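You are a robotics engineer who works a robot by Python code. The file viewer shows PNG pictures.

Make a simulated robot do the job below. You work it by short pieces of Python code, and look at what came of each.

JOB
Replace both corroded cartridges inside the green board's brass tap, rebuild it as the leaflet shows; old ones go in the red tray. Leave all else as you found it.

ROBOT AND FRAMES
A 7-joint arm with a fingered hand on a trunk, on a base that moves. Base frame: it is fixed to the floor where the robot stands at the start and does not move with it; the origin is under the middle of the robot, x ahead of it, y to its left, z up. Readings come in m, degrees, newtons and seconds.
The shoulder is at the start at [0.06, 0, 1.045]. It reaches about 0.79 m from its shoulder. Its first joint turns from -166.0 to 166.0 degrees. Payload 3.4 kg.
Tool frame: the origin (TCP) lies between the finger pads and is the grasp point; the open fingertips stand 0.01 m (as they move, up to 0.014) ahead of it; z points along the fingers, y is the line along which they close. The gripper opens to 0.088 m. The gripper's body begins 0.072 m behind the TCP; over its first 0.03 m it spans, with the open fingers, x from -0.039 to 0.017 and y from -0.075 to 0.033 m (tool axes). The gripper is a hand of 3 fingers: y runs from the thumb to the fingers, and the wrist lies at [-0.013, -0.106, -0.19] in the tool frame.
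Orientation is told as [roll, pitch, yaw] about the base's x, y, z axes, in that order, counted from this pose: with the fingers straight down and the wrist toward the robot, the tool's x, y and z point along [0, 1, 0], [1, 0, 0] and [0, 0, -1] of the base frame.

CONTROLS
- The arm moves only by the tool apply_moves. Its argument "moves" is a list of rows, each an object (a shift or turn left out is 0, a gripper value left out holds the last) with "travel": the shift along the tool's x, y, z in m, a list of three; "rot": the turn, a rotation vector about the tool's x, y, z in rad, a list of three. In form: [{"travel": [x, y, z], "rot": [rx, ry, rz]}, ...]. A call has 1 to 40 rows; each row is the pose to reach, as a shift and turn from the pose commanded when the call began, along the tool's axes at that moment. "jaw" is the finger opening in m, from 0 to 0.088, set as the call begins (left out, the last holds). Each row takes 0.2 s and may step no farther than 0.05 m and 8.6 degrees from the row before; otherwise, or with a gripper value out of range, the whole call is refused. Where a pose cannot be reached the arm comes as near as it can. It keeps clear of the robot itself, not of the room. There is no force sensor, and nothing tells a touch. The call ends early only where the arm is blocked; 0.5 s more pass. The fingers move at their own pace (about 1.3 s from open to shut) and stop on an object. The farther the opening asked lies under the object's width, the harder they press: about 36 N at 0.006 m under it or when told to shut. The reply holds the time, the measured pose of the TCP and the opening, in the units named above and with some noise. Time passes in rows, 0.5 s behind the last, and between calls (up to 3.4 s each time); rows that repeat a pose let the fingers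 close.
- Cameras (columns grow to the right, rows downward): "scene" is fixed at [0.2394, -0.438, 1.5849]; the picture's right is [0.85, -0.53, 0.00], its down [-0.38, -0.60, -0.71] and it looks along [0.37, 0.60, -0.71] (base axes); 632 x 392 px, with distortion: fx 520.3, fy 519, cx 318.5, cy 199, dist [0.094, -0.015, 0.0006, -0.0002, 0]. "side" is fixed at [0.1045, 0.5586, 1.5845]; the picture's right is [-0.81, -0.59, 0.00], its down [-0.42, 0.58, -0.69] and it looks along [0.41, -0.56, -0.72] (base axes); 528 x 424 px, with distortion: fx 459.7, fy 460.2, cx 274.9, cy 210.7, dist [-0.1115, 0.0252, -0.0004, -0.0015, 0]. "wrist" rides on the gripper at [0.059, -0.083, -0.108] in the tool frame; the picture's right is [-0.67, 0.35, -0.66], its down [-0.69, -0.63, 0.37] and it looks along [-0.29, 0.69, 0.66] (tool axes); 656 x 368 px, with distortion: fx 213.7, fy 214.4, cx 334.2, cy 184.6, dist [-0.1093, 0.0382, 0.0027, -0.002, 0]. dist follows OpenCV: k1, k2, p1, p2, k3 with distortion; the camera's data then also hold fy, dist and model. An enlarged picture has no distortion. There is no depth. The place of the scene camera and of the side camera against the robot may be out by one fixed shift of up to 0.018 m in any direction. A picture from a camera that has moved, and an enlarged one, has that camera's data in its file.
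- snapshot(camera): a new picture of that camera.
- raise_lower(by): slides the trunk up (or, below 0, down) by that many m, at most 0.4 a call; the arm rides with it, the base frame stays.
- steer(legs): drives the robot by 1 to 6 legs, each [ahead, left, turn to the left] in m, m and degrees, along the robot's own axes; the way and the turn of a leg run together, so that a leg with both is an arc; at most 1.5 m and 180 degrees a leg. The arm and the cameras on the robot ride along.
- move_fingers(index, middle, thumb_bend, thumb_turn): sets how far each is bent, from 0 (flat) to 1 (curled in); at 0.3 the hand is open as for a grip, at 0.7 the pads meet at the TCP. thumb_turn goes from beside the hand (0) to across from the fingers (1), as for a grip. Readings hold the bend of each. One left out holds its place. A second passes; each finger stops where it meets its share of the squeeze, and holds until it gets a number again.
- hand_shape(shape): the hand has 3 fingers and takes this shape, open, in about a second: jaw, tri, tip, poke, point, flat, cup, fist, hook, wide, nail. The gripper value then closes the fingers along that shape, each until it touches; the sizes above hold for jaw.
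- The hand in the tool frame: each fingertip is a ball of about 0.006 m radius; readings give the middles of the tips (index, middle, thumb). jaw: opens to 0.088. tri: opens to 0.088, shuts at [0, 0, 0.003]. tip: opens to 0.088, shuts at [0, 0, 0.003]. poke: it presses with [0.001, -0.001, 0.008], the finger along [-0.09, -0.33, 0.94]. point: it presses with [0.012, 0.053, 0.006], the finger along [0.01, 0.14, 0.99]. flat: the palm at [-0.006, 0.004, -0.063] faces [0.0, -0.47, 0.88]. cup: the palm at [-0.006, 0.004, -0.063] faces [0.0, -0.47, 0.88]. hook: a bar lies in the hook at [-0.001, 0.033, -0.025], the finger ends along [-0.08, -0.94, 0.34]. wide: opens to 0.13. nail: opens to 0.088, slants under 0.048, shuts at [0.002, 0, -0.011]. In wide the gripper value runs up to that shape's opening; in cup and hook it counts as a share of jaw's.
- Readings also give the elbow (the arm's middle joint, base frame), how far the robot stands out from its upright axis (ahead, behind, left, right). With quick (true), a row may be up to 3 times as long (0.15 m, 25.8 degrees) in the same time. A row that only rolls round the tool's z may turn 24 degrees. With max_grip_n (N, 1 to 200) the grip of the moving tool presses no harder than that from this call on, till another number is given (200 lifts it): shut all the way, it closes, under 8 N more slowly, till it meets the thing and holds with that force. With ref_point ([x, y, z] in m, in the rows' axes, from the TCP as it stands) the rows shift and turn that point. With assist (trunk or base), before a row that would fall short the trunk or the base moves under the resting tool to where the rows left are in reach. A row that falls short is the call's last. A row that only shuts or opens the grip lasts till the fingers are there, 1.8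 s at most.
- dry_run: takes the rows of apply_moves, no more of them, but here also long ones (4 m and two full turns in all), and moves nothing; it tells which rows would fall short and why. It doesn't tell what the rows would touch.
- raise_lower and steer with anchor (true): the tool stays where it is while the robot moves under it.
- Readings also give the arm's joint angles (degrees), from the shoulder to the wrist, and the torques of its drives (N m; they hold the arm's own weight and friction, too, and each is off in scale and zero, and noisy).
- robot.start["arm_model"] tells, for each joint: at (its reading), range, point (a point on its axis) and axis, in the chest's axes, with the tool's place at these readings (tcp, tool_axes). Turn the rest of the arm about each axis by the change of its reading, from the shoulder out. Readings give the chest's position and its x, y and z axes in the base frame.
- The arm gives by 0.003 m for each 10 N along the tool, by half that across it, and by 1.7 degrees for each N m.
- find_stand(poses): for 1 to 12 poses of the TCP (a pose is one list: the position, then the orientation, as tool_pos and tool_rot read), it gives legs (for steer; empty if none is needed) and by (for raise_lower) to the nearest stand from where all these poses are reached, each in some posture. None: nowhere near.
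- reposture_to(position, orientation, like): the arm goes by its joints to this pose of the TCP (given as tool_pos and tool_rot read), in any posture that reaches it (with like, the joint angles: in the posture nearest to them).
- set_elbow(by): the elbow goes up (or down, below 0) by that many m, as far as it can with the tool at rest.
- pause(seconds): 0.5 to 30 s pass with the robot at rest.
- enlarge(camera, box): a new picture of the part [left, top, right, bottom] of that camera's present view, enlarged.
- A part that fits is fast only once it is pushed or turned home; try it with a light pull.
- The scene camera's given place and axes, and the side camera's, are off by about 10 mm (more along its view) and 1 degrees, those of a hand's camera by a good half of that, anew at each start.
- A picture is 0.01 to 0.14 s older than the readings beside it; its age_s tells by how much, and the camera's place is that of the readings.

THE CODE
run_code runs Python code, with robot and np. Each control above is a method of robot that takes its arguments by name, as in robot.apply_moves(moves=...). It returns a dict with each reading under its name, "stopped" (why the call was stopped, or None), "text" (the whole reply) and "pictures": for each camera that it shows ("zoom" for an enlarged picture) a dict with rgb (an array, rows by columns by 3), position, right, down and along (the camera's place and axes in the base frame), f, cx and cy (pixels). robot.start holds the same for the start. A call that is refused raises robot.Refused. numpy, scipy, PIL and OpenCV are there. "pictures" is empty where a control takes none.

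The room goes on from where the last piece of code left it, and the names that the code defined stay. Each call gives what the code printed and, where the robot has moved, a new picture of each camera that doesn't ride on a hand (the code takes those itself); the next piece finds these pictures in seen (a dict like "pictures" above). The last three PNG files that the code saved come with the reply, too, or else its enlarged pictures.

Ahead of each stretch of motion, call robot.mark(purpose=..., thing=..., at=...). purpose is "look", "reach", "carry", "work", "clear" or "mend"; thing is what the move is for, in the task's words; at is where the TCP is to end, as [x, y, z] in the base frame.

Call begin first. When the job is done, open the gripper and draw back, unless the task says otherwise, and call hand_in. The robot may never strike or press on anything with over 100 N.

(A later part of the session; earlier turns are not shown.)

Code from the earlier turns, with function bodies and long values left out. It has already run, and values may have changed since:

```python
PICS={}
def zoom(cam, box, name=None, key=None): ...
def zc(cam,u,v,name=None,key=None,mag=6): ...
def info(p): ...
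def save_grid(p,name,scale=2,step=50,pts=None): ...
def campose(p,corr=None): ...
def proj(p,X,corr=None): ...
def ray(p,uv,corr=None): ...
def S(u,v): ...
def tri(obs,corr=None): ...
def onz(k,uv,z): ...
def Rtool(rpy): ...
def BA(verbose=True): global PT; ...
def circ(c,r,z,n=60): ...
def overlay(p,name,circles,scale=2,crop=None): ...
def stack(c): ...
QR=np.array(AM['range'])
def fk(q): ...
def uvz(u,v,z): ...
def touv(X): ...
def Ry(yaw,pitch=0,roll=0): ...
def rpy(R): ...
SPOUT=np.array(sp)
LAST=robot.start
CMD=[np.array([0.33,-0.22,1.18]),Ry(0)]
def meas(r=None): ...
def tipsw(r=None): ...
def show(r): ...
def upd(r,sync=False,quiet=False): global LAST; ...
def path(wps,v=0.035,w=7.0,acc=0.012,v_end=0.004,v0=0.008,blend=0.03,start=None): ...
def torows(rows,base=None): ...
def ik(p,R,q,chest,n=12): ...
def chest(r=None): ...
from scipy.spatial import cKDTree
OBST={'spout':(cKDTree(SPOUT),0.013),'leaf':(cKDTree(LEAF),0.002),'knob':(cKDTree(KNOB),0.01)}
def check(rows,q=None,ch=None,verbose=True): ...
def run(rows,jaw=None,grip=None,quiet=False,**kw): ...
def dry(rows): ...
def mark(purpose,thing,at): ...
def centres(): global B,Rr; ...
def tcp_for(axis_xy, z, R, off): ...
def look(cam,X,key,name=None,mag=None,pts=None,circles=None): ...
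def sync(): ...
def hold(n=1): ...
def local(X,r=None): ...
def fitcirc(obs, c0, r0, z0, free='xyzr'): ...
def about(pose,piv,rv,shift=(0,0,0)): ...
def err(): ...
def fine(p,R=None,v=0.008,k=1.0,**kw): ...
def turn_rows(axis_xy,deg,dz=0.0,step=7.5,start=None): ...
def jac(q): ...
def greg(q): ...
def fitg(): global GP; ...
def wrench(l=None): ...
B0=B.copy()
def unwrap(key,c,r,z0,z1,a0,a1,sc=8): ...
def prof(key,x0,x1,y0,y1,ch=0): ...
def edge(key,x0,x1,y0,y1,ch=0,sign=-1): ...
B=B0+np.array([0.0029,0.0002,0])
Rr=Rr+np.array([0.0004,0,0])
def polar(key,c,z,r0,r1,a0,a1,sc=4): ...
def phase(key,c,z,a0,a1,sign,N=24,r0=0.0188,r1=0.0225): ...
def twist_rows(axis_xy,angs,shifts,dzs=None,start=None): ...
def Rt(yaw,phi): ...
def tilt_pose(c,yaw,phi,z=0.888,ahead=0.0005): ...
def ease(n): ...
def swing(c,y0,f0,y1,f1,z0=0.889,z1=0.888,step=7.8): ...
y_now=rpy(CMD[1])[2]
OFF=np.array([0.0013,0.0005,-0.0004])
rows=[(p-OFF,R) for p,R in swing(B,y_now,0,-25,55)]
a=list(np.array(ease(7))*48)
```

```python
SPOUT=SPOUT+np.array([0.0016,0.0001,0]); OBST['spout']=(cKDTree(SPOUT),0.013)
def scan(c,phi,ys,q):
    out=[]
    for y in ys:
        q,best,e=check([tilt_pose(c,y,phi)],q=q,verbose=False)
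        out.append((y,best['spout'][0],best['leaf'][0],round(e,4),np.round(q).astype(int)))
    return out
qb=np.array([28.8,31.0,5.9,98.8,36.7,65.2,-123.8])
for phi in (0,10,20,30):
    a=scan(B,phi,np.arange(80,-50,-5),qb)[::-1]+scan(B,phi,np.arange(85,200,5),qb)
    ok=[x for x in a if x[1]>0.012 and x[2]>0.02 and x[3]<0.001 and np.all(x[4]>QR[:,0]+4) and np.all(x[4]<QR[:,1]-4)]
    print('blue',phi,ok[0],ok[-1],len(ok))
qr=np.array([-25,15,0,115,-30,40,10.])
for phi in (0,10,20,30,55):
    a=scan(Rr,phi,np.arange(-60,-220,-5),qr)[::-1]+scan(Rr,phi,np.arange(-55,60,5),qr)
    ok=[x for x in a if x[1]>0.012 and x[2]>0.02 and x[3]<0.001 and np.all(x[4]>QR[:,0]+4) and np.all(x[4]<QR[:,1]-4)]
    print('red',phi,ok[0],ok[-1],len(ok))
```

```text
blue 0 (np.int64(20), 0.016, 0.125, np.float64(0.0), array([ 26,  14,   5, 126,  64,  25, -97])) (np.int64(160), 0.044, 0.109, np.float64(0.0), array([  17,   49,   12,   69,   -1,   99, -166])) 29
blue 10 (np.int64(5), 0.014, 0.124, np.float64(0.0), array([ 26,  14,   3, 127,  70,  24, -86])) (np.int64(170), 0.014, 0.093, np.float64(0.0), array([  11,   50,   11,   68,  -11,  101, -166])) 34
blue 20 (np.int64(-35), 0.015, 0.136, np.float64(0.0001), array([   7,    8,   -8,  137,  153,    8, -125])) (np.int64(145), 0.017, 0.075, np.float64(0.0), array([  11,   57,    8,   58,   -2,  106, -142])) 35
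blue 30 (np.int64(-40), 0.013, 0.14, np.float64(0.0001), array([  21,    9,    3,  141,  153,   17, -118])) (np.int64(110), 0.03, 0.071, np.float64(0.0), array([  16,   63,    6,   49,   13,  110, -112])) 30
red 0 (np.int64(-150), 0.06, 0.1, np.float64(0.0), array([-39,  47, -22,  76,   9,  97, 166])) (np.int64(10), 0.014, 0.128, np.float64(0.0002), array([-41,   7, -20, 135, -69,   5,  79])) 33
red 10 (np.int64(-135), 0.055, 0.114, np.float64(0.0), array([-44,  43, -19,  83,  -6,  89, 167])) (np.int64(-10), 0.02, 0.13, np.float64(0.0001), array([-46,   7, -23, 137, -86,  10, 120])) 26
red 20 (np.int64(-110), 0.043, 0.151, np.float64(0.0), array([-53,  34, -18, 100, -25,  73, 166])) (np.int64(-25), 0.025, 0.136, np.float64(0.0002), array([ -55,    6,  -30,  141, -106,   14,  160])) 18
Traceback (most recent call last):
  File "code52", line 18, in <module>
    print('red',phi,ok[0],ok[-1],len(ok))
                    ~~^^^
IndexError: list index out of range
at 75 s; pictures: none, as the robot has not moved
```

```python
def swing(c,y0,f0,y1,f1,z0,z1,step=8.2,ahead=-0.0005,off=OFF):
    n=int(np.ceil(np.hypot(y1-y0,f1-f0)/step))+1
    rows=[tilt_pose(c,y0+(y1-y0)*t,f0+(f1-f0)*t,z0+(z1-z0)*t,ahead) for t in ease(n)]
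    return [(p-off,R) for p,R in rows]
mark('work','blue side nut: unscrew',tilt_pose(B,163,10)[0])
run(hold(),jaw=0.056)
rows=swing(B,56,55,8,10,0.8885,0.8885); check(rows); run(rows)
run(hold(),jaw=0.0,grip=12); print(wrench(),tipsw()-B*[1,1,0])
e=ease(20)
run(twist_rows(B,list(e*155),[0]*20,dzs=list(e*0.003))); print(wrench(),LAST['bend'],tipsw()-B*[1,1,0])
look('scene',B0-[0,0,0.03],'sc30','z1.png',circles=[circ(B,0.0207,0.8935)]); look('side',B0-[0,0,0.03],'si30','z2.png')
print(phase('sc30',B,0.8765,200,260,-1))
```

```text
t 76.8 stop None pos [ 0.5968 -0.0643  0.8884] rot [55.0, 0.0, 56.1] err mm [ 1.9  0.3 -0.5] w 0.055
  tips [[0.0055, 0.0342, 0.0028], [-0.0096, 0.0344, 0.0035], [-0.0003, -0.0348, 0.0015]] q [28.8, 65.3, 2.8, 56.8, 41.9, 103.7, -70.5] tq [0.07, -13.94, 0.51, -4.25, 0.38, 0.44, 0.03] elbow [0.4172, -0.1191, 1.1219]
rows 10 clear {'spout': (0.017, 9, 9), 'leaf': (0.11, 0, 5), 'knob': (0.057, 0, 1)} ikerr 0.0 q [ 26.  14.   3. 126.  68.  27. -87.] elbow [ 0.2881 -0.0399  1.2902]
t 79.4 stop None pos [ 0.5971 -0.0644  0.8889] rot [10.0, -0.1, 8.2] err mm [1.6 0.5 0. ] w 0.0552
  tips [[0.0055, 0.0342, 0.0028], [-0.0096, 0.0344, 0.0035], [-0.0003, -0.0348, 0.0015]] q [23.9, 14.3, 1.0, 125.5, 68.3, 27.5, -87.0] tq [-0.24, -8.21, 0.27, -4.08, 0.23, 0.08, -0.01] elbow [0.2882, -0.0384, 1.2908]
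t 81.3 stop None pos [ 0.5975 -0.0645  0.889 ] rot [9.9, -0.2, 8.2] err mm [2.  0.4 0.1] w 0.0333
  tips [[0.005, 0.0226, 0.0038], [-0.0111, 0.0236, 0.0031], [-0.0001, -0.0239, 0.0025]] q [23.9, 14.3, 1.0, 125.5, 68.4, 27.4, -87.1] tq [0.15, -7.47, 0.15, -3.72, 0.17, 0.18, 0.0] elbow [0.2882, -0.0384, 1.2908]
[-0.68  0.02  0.3   0.09  0.13  0.08] [[ 0.0222  0.0091  0.8862]
 [ 0.0255 -0.0066  0.8841]
 [-0.023  -0.0027  0.8864]]
t 86.0 stop None pos [ 0.596  -0.0652  0.892 ] rot [9.9, -0.2, 163.5] err mm [1.9 0.1 0.1] w 0.0319
  tips [[0.0045, 0.0215, 0.0033], [-0.0092, 0.0206, 0.0032], [-0.0003, -0.0247, 0.0033]] q [11.1, 50.1, 8.6, 67.2, -6.4, 101.4, -162.4] tq [0.13, -13.81, 0.04, -4.38, -0.27, 1.43, 0.15] elbow [0.4184, -0.036, 1.1858]
[-1.92  0.51  4.69  0.04  0.28 -0.12] [0.55, 0.56, 0.54, 1.0] [[-0.0229  0.001   0.8896]
 [-0.0182  0.0137  0.8873]
 [ 0.0228 -0.0076  0.8886]]
r 20.37 amp 0.155 phase 0.98 res 0.106
at 86 s; pictures: scene, side, z1.png, z2.png
```

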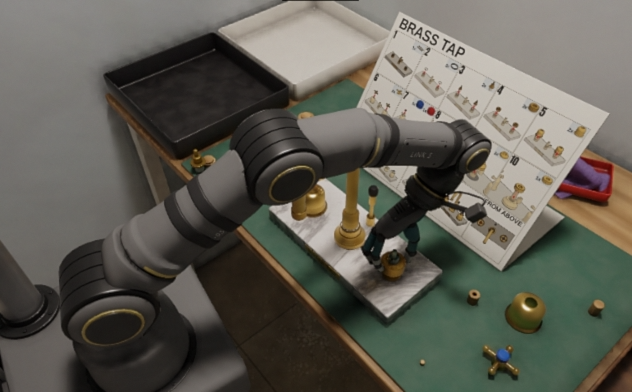

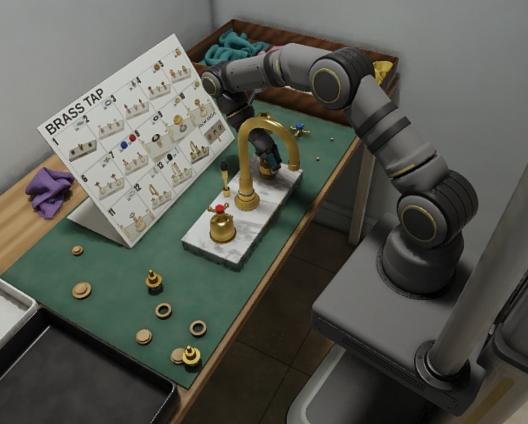

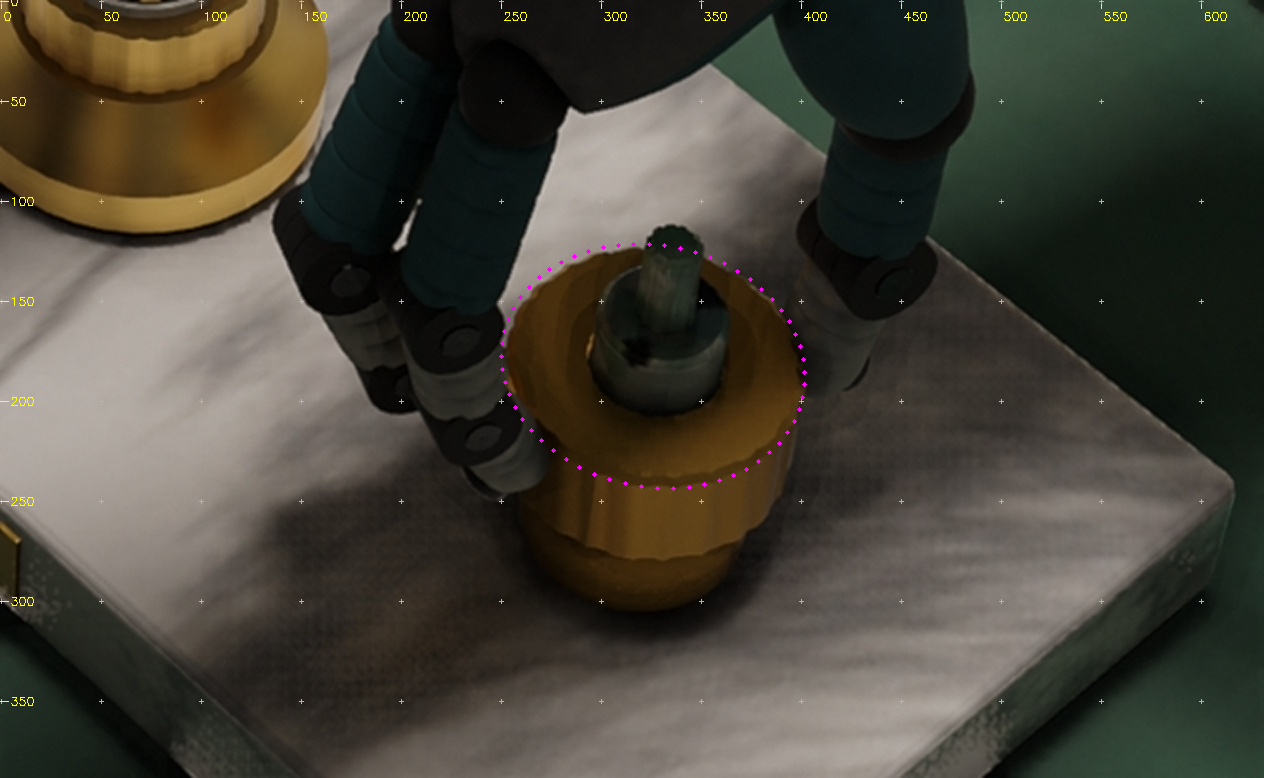

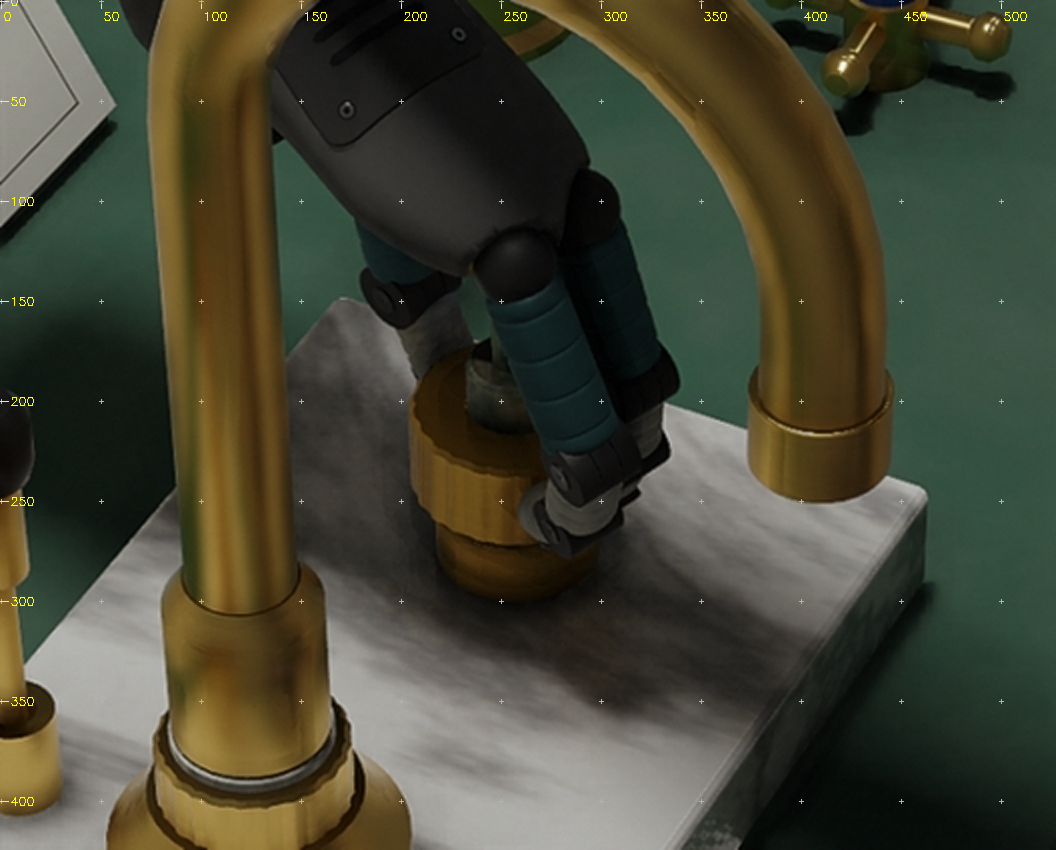

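```python
def nut_z(key,c,zg,a0=212,a1=262):
    z=zg
    for _ in range(3):
        s=phase(key,c,z,a0,a1,-1); r=float(s.split()[1])/1000
        o=campose(PICS[key])[0]; t=np.hypot(*(o[:2]-c[:2]))/(o[2]-z); z+=(0.02036-r)/t
    return round(z,5),s
def stroke(c,y0,y1,phi,zt,dz,grip=12,jaw=0.056,step=11):
    yc=rpy(CMD[1])[2]
    if y0<-100 and yc>90: yc-=360
    if y0>100 and yc<-90: yc+=360
    run(hold(),jaw=jaw,quiet=True)
    run(swing(c,yc,phi,y0,phi,CMD[0][2]+OFF[2],zt,step=13),quick=True,quiet=True)
    run(hold(),jaw=0.0,grip=grip,quiet=True); print('grip',LAST['grip_width'],wrench(),np.round((tipsw()-c*[1,1,0]).ravel(),4))
    n=int(np.ceil(abs(y1-y0)/step))+1; e=ease(n)
    run(twist_rows(c,list(e*(y1-y0)),[0]*n,dzs=list(e*dz)),quick=True); print(wrench(),np.round((tipsw()-c*[1,1,0]).ravel(),4))
print(nut_z('sc30',B,0.8765),nut_z('sc26',B,0.8755))
stroke(B,8,163,10,0.889,0.003)
look('scene',B0-[0,0,0.03],'sc31','z1.png',circles=[circ(B,0.0207,0.8935)]); print(nut_z('sc31',B,0.8772))
```

```text
(np.float64(0.87643), 'r 20.36 amp 0.173 phase 0.64 res 0.103') (np.float64(0.87546), 'r 20.36 amp 0.184 phase 8.81 res 0.079')
grip 0.0344 [-1.46 -1.    1.28  0.07  0.24  0.08] [ 0.0206  0.0088  0.8875  0.023  -0.0054  0.8844 -0.0252 -0.0033  0.8868]
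t 96.1 stop None pos [ 0.596  -0.0663  0.8918] rot [9.9, 0.2, 163.4] err mm [ 0.6 -0.1 -0.6] w 0.0326
  tips [[0.0046, 0.0217, 0.0028], [-0.0101, 0.022, 0.0034], [0.0014, -0.0238, 0.002]] q [11.3, 50.1, 8.6, 67.1, -6.5, 101.3, -162.5] tq [0.8, -14.75, -0.37, -5.46, -0.82, 0.18, 0.06] elbow [0.4183, -0.0378, 1.1882]
[ 0.63 -1.64  3.46 -0.03 -0.32  0.  ] [-0.0231 -0.      0.8898 -0.0192  0.0138  0.8866  0.0215 -0.0099  0.8902]
(np.float64(0.87702), 'r 20.36 amp 0.205 phase 7.54 res 0.084')
at 96 s; pictures: scene, side, z1.png
```

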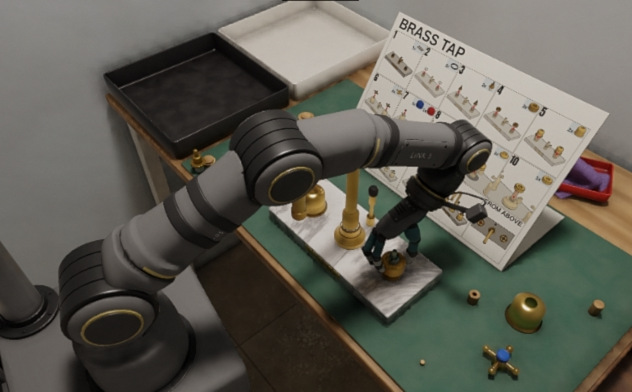

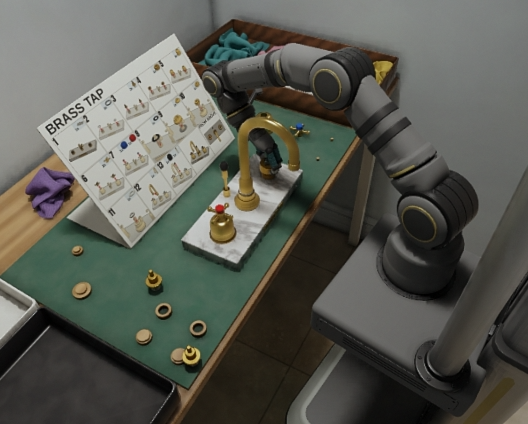

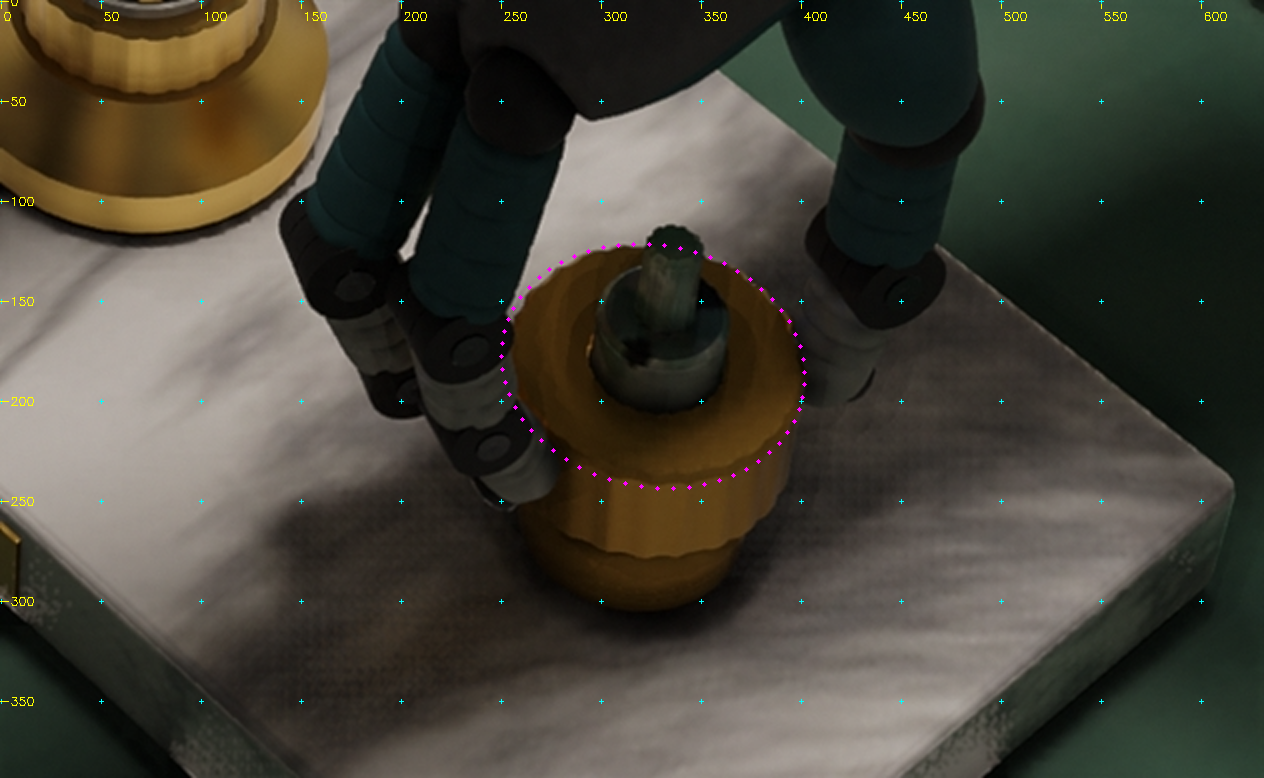

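```python
zprev=0.87702
for i in range(2):
    stroke(B,8,163,10,0.8895+0.0006*i,0.003)
    look('scene',B0-[0,0,0.03],'sc32','z1.png',circles=[circ(B,0.0207,0.8935)]); z=nut_z('sc32',B,zprev+0.0008); print(z)
    if abs(z[0]-zprev-0.0006)>0.0003: break
    zprev=z[0]
look('wrist',B-[0,0,0.03],'w32','z2.png',pts=tipsw());
```

```text
grip 0.0342 [-3.92 -1.88  4.55  0.02  0.39  0.05] [ 0.0219  0.0086  0.888   0.0232 -0.0043  0.884  -0.0231 -0.0032  0.8874]
t 106.2 stop None pos [ 0.5958 -0.0647  0.8918] rot [9.6, -0.1, 163.3] err mm [ 1.2 -0.1 -1.1] w 0.0311
  tips [[0.0063, 0.0218, 0.0034], [-0.0097, 0.0219, 0.0047], [0.0001, -0.0229, 0.003]] q [12.7, 50.3, 11.0, 67.1, -7.6, 101.5, -161.5] tq [-1.03, -15.13, 1.34, -4.77, 0.11, 0.95, -0.02] elbow [0.4175, -0.0438, 1.1847]
[-2.2   3.02  5.62 -0.08 -0.34  0.09] [-0.0239 -0.0001  0.8895 -0.0195  0.0149  0.8856  0.0207 -0.007   0.8888]
(np.float64(0.87763), 'r 20.36 amp 0.165 phase 10.70 res 0.093')
grip 0.034 [ 0.14 -3.    3.22  0.29  0.76  0.29] [ 0.0215  0.0097  0.8884  0.0238 -0.004   0.8861 -0.0233 -0.0023  0.8879]
t 116.5 stop None pos [ 0.5984 -0.0653  0.8921] rot [10.0, -0.1, 163.4] err mm [ 2.3  1.6 -1.4] w 0.0316
  tips [[0.0054, 0.0231, 0.0048], [-0.0091, 0.0232, 0.0042], [0.0015, -0.0222, 0.0025]] q [12.5, 50.6, 10.8, 66.4, -7.7, 102.0, -161.5] tq [0.37, -14.54, 0.14, -5.91, -0.63, 0.78, 0.08] elbow [0.4215, -0.0416, 1.184]
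[ 3.49 -0.93  5.37  0.02  0.55 -0.07] [-0.0223  0.0003  0.8884 -0.0183  0.0141  0.8864  0.0223 -0.0086  0.8899]
(np.float64(0.87809), 'r 20.36 amp 0.173 phase 12.45 res 0.064')
at 116 s; pictures: scene, side, z1.png, z2.png
```

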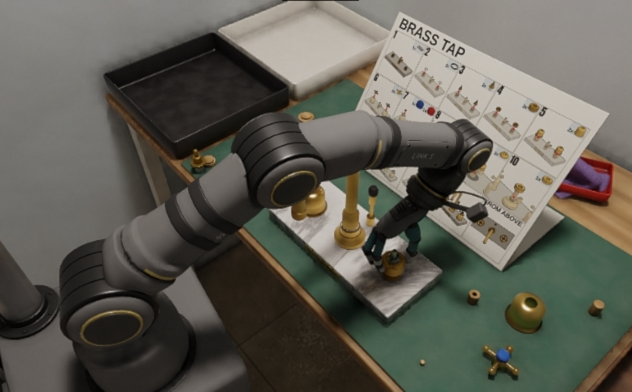

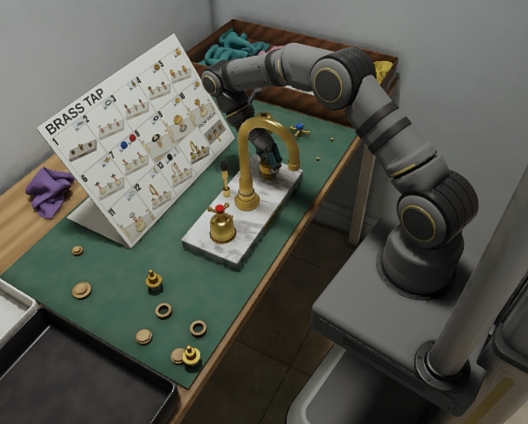

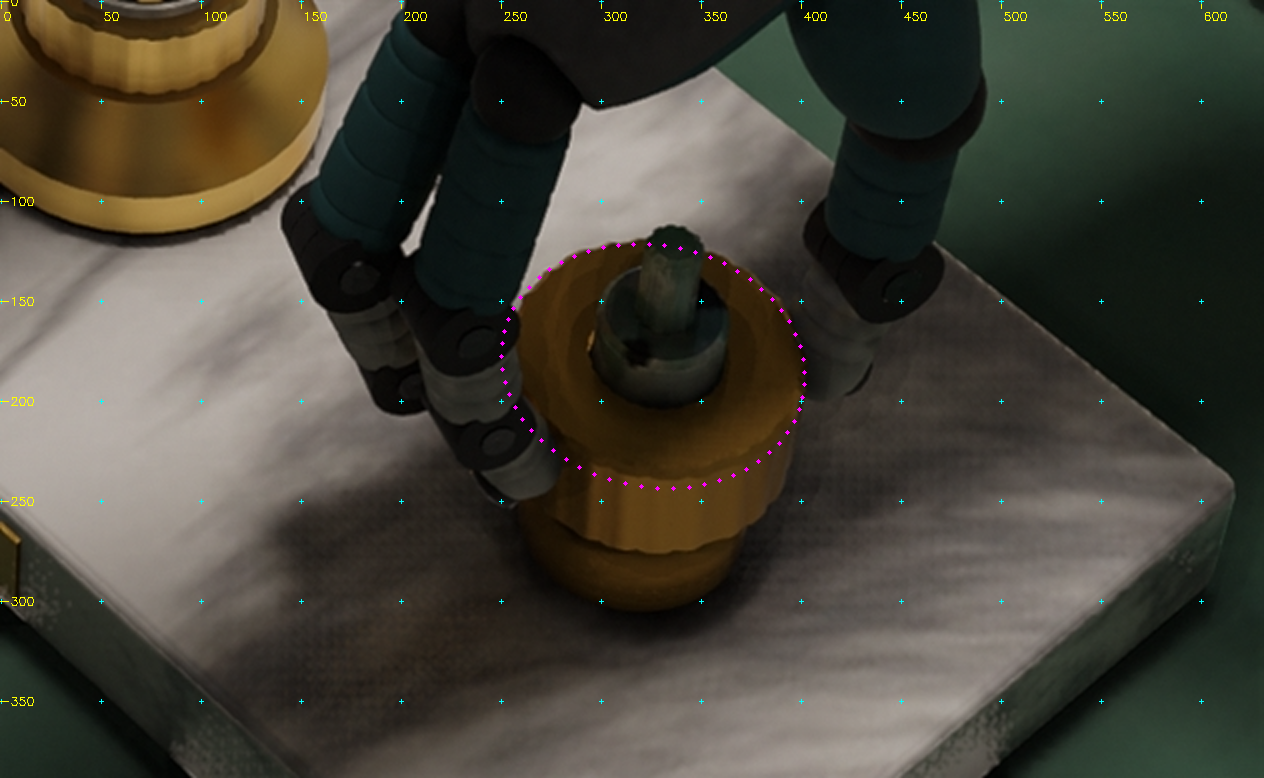

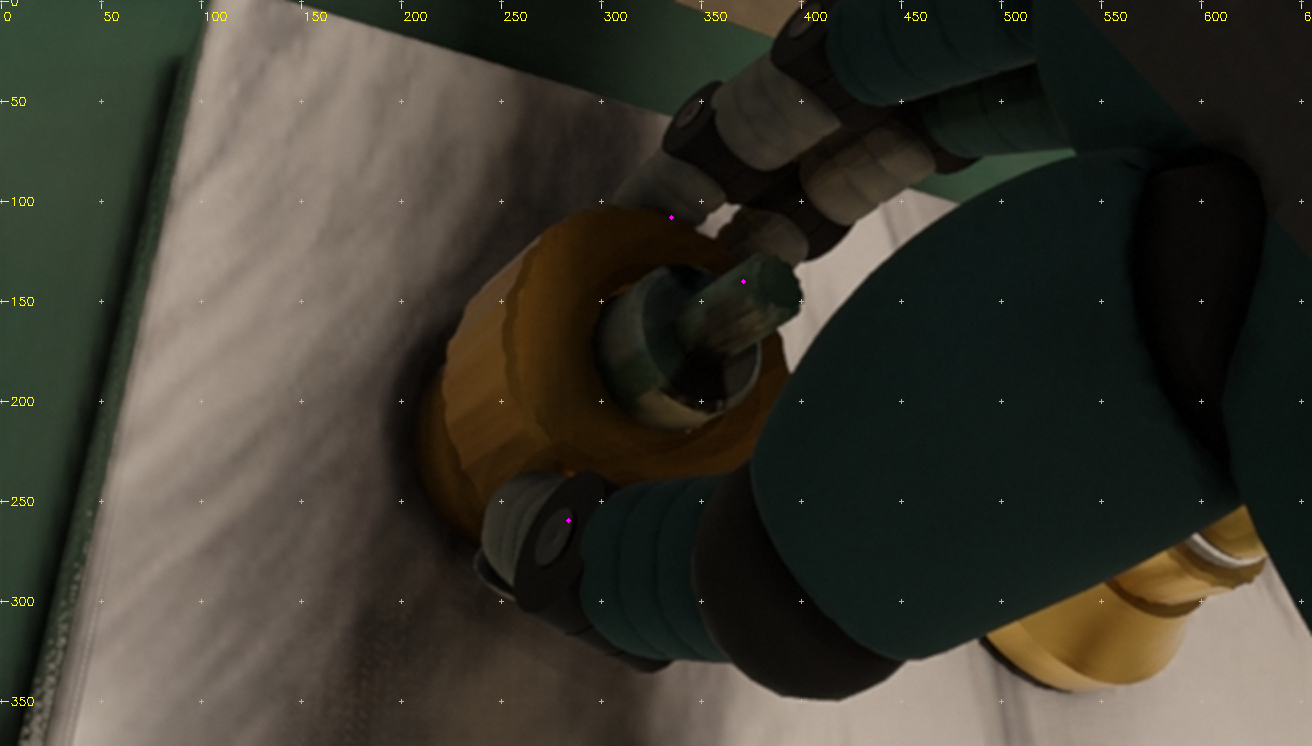

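```python
stroke(B,8,163,10,0.8905,0.0035)
look('scene',B0-[0,0,0.03],'sc33','z1.png',circles=[circ(B,0.0207,0.8935)]); z=nut_z('sc33',B,0.879); print(z)
look('wrist',B-[0,0,0.03],'w33','z2.png',pts=tipsw());
```

```text
grip 0.0328 [-0.94 -0.08  1.51  0.03  0.29  0.06] [ 0.0223  0.0094  0.8879  0.024  -0.0069  0.8841 -0.0234 -0.003   0.887 ]
t 126.7 stop None pos [ 0.5959 -0.0648  0.8932] rot [9.8, -0.2, 163.2] err mm [ 0.8 -1.5 -1.2] w 0.0328
  tips [[0.0048, 0.0217, 0.0035], [-0.0091, 0.023, 0.0032], [0.0005, -0.0239, 0.0033]] q [12.4, 50.3, 10.7, 66.7, -7.4, 101.9, -161.5] tq [-1.58, -15.25, 1.85, -5.84, 0.35, 1.04, -0.02] elbow [0.4158, -0.0416, 1.1835]
[ 2.57  3.89  7.3  -0.02  0.41 -0.02] [-0.0233  0.0012  0.8906 -0.0205  0.0148  0.8886  0.0216 -0.0078  0.8899]
(np.float64(0.87888), 'r 20.36 amp 0.150 phase 13.64 res 0.118')
at 127 s; pictures: scene, side, z1.png, z2.png
```

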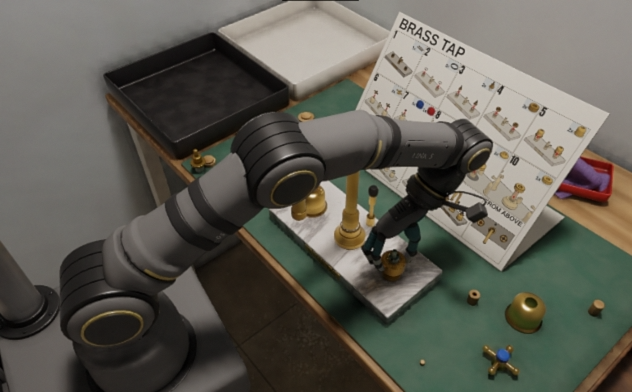

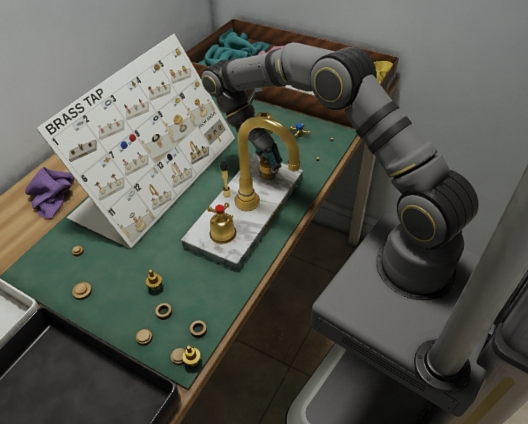

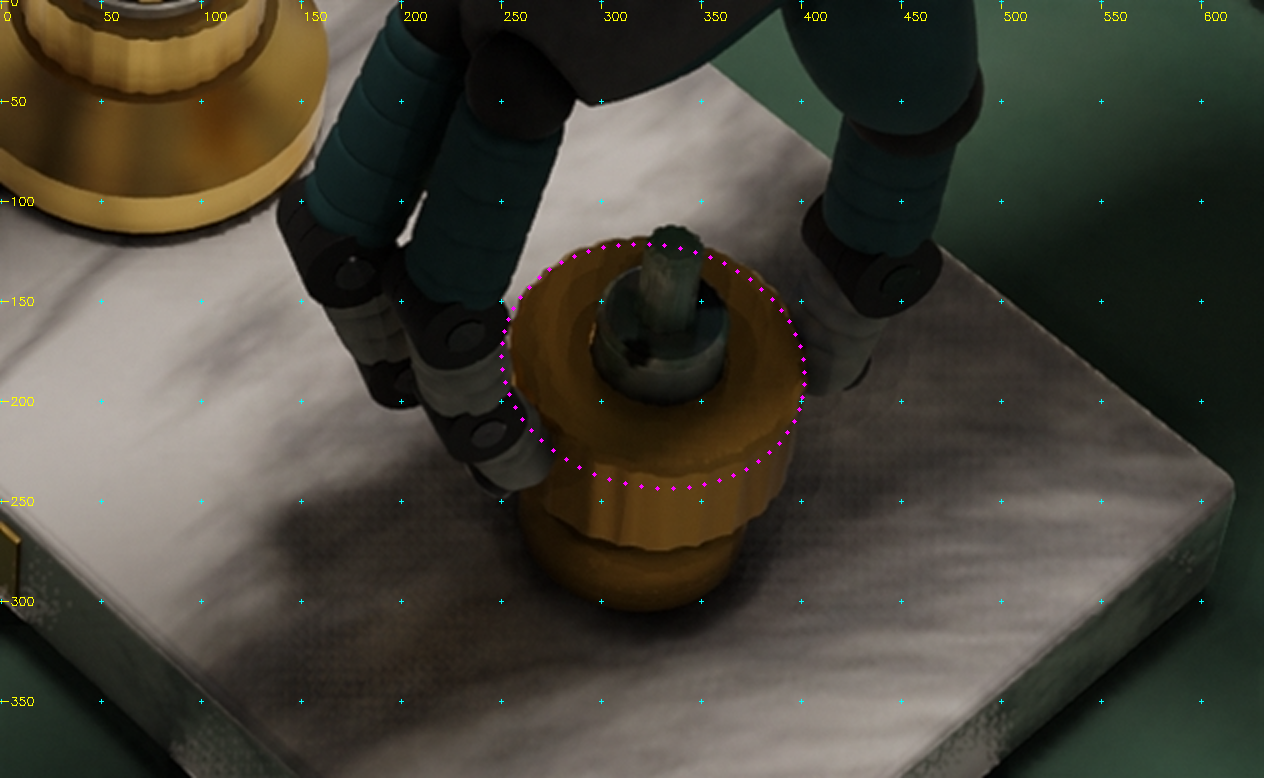

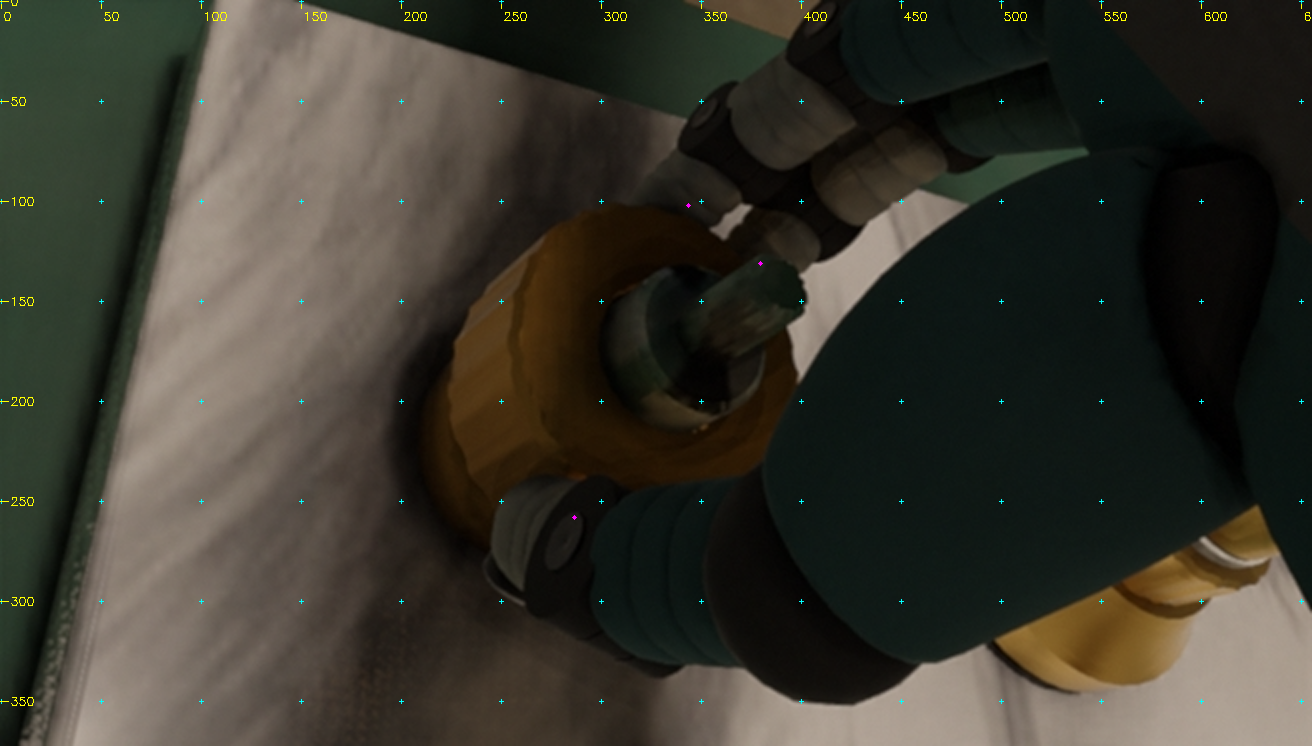

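```python
zprev=0.87885
for i in range(3):
    stroke(B,8,163,10,zprev+0.0125,0.0035)
    look('scene',B0-[0,0,0.03],'sc34','z1.png',circles=[circ(B,0.0207,0.8935)]); z=nut_z('sc34',B,zprev+0.0009); print(z)
    if abs(z[0]-zprev-0.00062)>0.00035: break
    zprev=z[0]
look('wrist',B-[0,0,0.03],'w34','z2.png',pts=tipsw());
```

```text
grip 0.034 [-1.83 -0.53  2.69  0.07  0.38  0.09] [ 0.0215  0.0085  0.8912  0.0236 -0.007   0.8883 -0.0243 -0.0032  0.891 ]
t 137.5 stop None pos [ 0.5951 -0.0658  0.8936] rot [9.8, -0.2, 163.4] err mm [ 0.6 -1.6 -1.6] w 0.0316
  tips [[0.0046, 0.0221, 0.0037], [-0.0095, 0.0212, 0.0045], [0.0008, -0.0254, 0.0021]] q [12.4, 50.3, 10.6, 66.7, -7.4, 102.2, -161.6] tq [-1.21, -15.51, 1.67, -5.76, 0.19, 0.37, -0.09] elbow [0.4209, -0.0429, 1.1856]
[ 1.46  3.14  5.62 -0.01 -0.27  0.06] [-0.0244  0.0004  0.8908 -0.0196  0.0134  0.8876  0.0223 -0.0093  0.8916]
(np.float64(0.8794), 'r 20.37 amp 0.159 phase 12.66 res 0.074')
grip 0.0352 [-0.99 -1.15  2.11  0.06  0.37  0.09] [ 0.0215  0.0099  0.8901  0.0243 -0.0036  0.8886 -0.0244 -0.0023  0.8908]
t 148.8 stop None pos [ 0.5967 -0.0666  0.8942] rot [9.7, -0.2, 163.3] err mm [ 2.1 -0.  -1.6] w 0.0324
  tips [[0.005, 0.0221, 0.0034], [-0.0098, 0.0231, 0.0024], [0.0008, -0.0239, 0.0028]] q [12.7, 50.2, 10.9, 66.7, -7.6, 102.1, -161.7] tq [-0.39, -14.7, 0.95, -4.93, -0.13, 0.36, -0.03] elbow [0.4178, -0.0433, 1.1862]
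[-1.07  1.57  3.53 -0.03 -0.48  0.05] [-0.0229 -0.0007  0.8918 -0.0196  0.0138  0.8903  0.0224 -0.0098  0.8915]
(np.float64(0.88003), 'r 20.36 amp 0.198 phase 0.44 res 0.084')
grip 0.0357 [ 0.34  0.17  2.38 -0.    0.7   0.11] [ 0.0223  0.0084  0.8902  0.0234 -0.0048  0.8878 -0.024  -0.0036  0.8891]
t 159.7 stop None pos [ 0.5975 -0.0642  0.8949] rot [9.9, -0.2, 163.2] err mm [ 1.5 -0.3 -1.5] w 0.0326
  tips [[0.0052, 0.0247, 0.0039], [-0.0093, 0.0222, 0.0033], [0.0001, -0.0227, 0.0021]] q [12.4, 50.5, 11.0, 66.1, -7.5, 102.4, -161.3] tq [-0.89, -14.76, 1.37, -6.1, -0.02, 0.67, -0.01] elbow [0.4161, -0.0409, 1.1827]
[ 4.43  2.09  5.84 -0.01  0.55 -0.03] [-0.0247  0.0023  0.892  -0.0181  0.0153  0.8901  0.0223 -0.0063  0.8928]
(np.float64(0.88078), 'r 20.36 amp 0.181 phase 3.00 res 0.061')
at 160 s; pictures: scene, side, z1.png, z2.png
```

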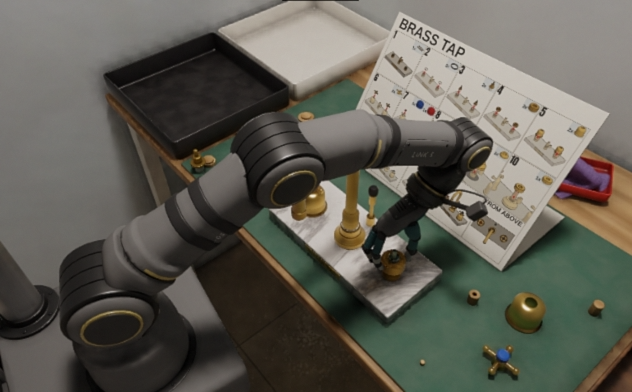

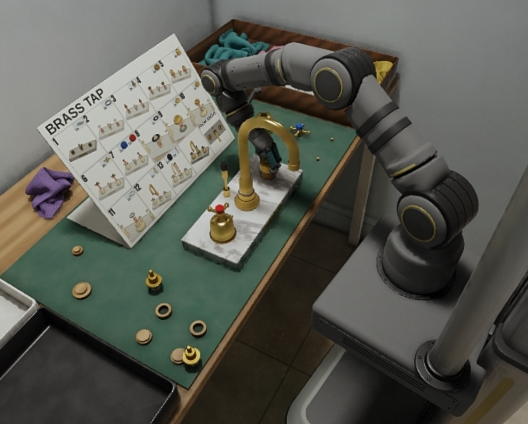

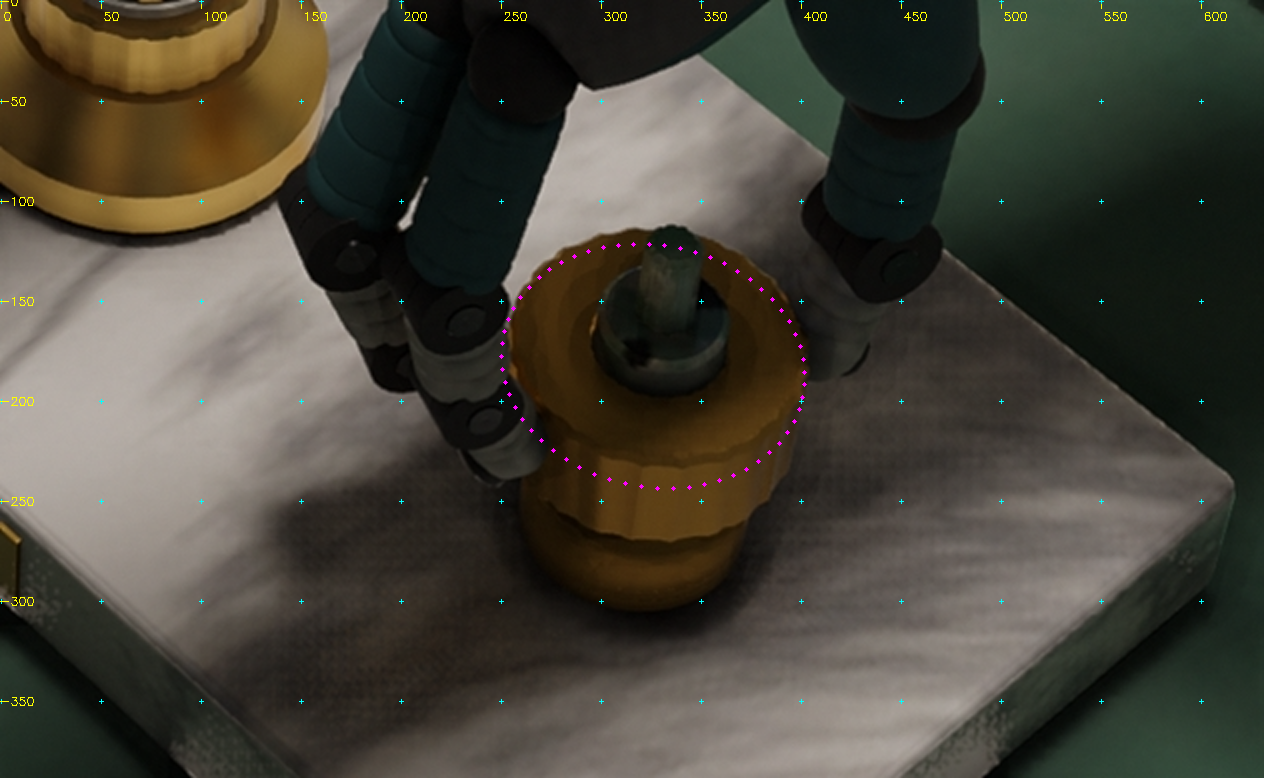

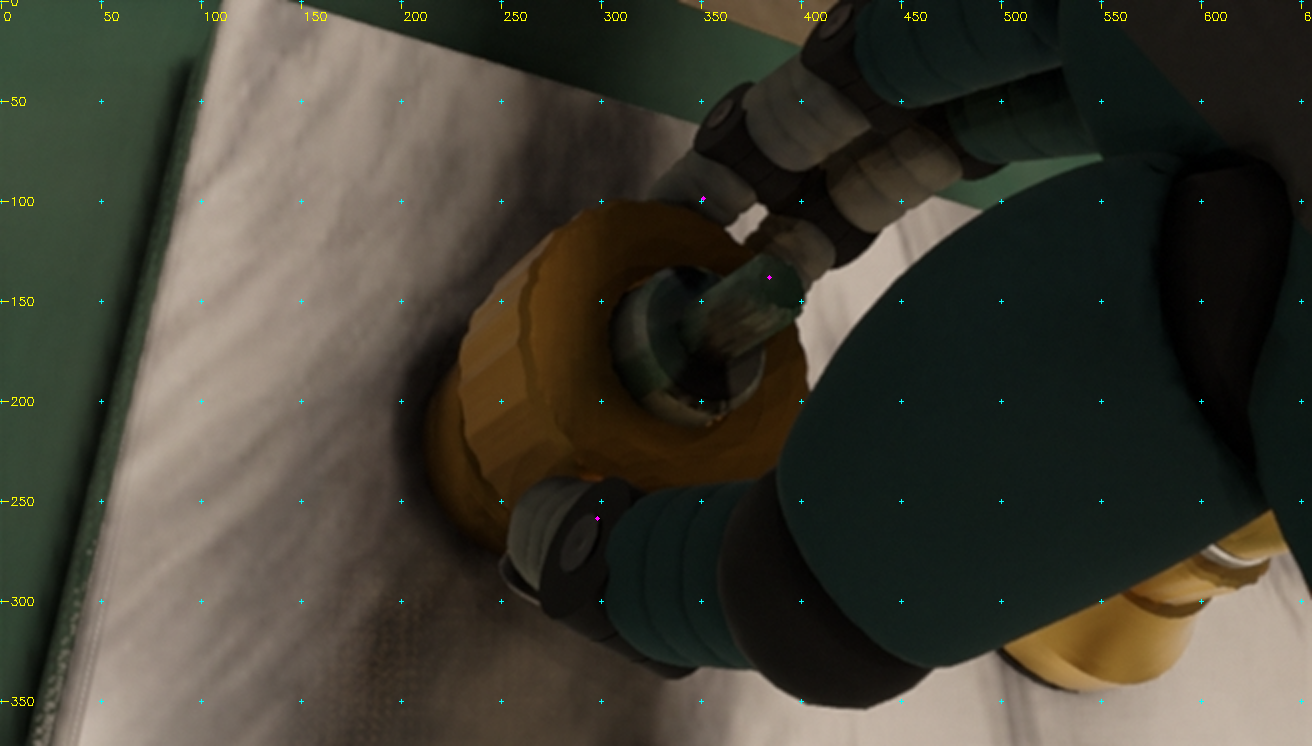

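```python
zprev=0.88072
for i in range(4):
    stroke(B,8,163,10,zprev+0.0125,0.0035)
    look('scene',B0-[0,0,0.03],'sc35','z1.png',circles=[circ(B,0.0207,0.8935)]); z=nut_z('sc35',B,zprev+0.0009); print(z)
    if abs(z[0]-zprev-0.00062)>0.00033 or float(z[1].split()[-1])>0.2: break
    zprev=z[0]
look('wrist',B-[0,0,0.03],'w35','z2.png',pts=tipsw());
```

```text
grip 0.034 [-1.45  1.12  2.15 -0.09 -0.2  -0.08] [ 0.0228  0.0074  0.8905  0.0243 -0.0069  0.8879 -0.0227 -0.0033  0.8903]
t 169.8 stop None pos [ 0.5983 -0.0634  0.8958] rot [9.8, 0.0, 163.5] err mm [ 2.7  0.2 -1.3] w 0.0329
  tips [[0.0059, 0.0227, 0.0034], [-0.0099, 0.0214, 0.003], [0.0001, -0.0242, 0.0023]] q [12.1, 50.2, 10.6, 66.3, -7.3, 102.3, -161.4] tq [-0.75, -13.79, 1.2, -4.39, 0.11, 0.39, -0.02] elbow [0.4175, -0.0401, 1.1858]
[-1.57  2.62  1.94 -0.06 -0.37  0.02] [-0.0221  0.0018  0.8935 -0.0164  0.0164  0.8912  0.0245 -0.0059  0.8936]
(np.float64(0.88351), 'r 20.35 amp 0.201 phase 9.89 res 0.080')
at 170 s; pictures: scene, side, z1.png, z2.png
```

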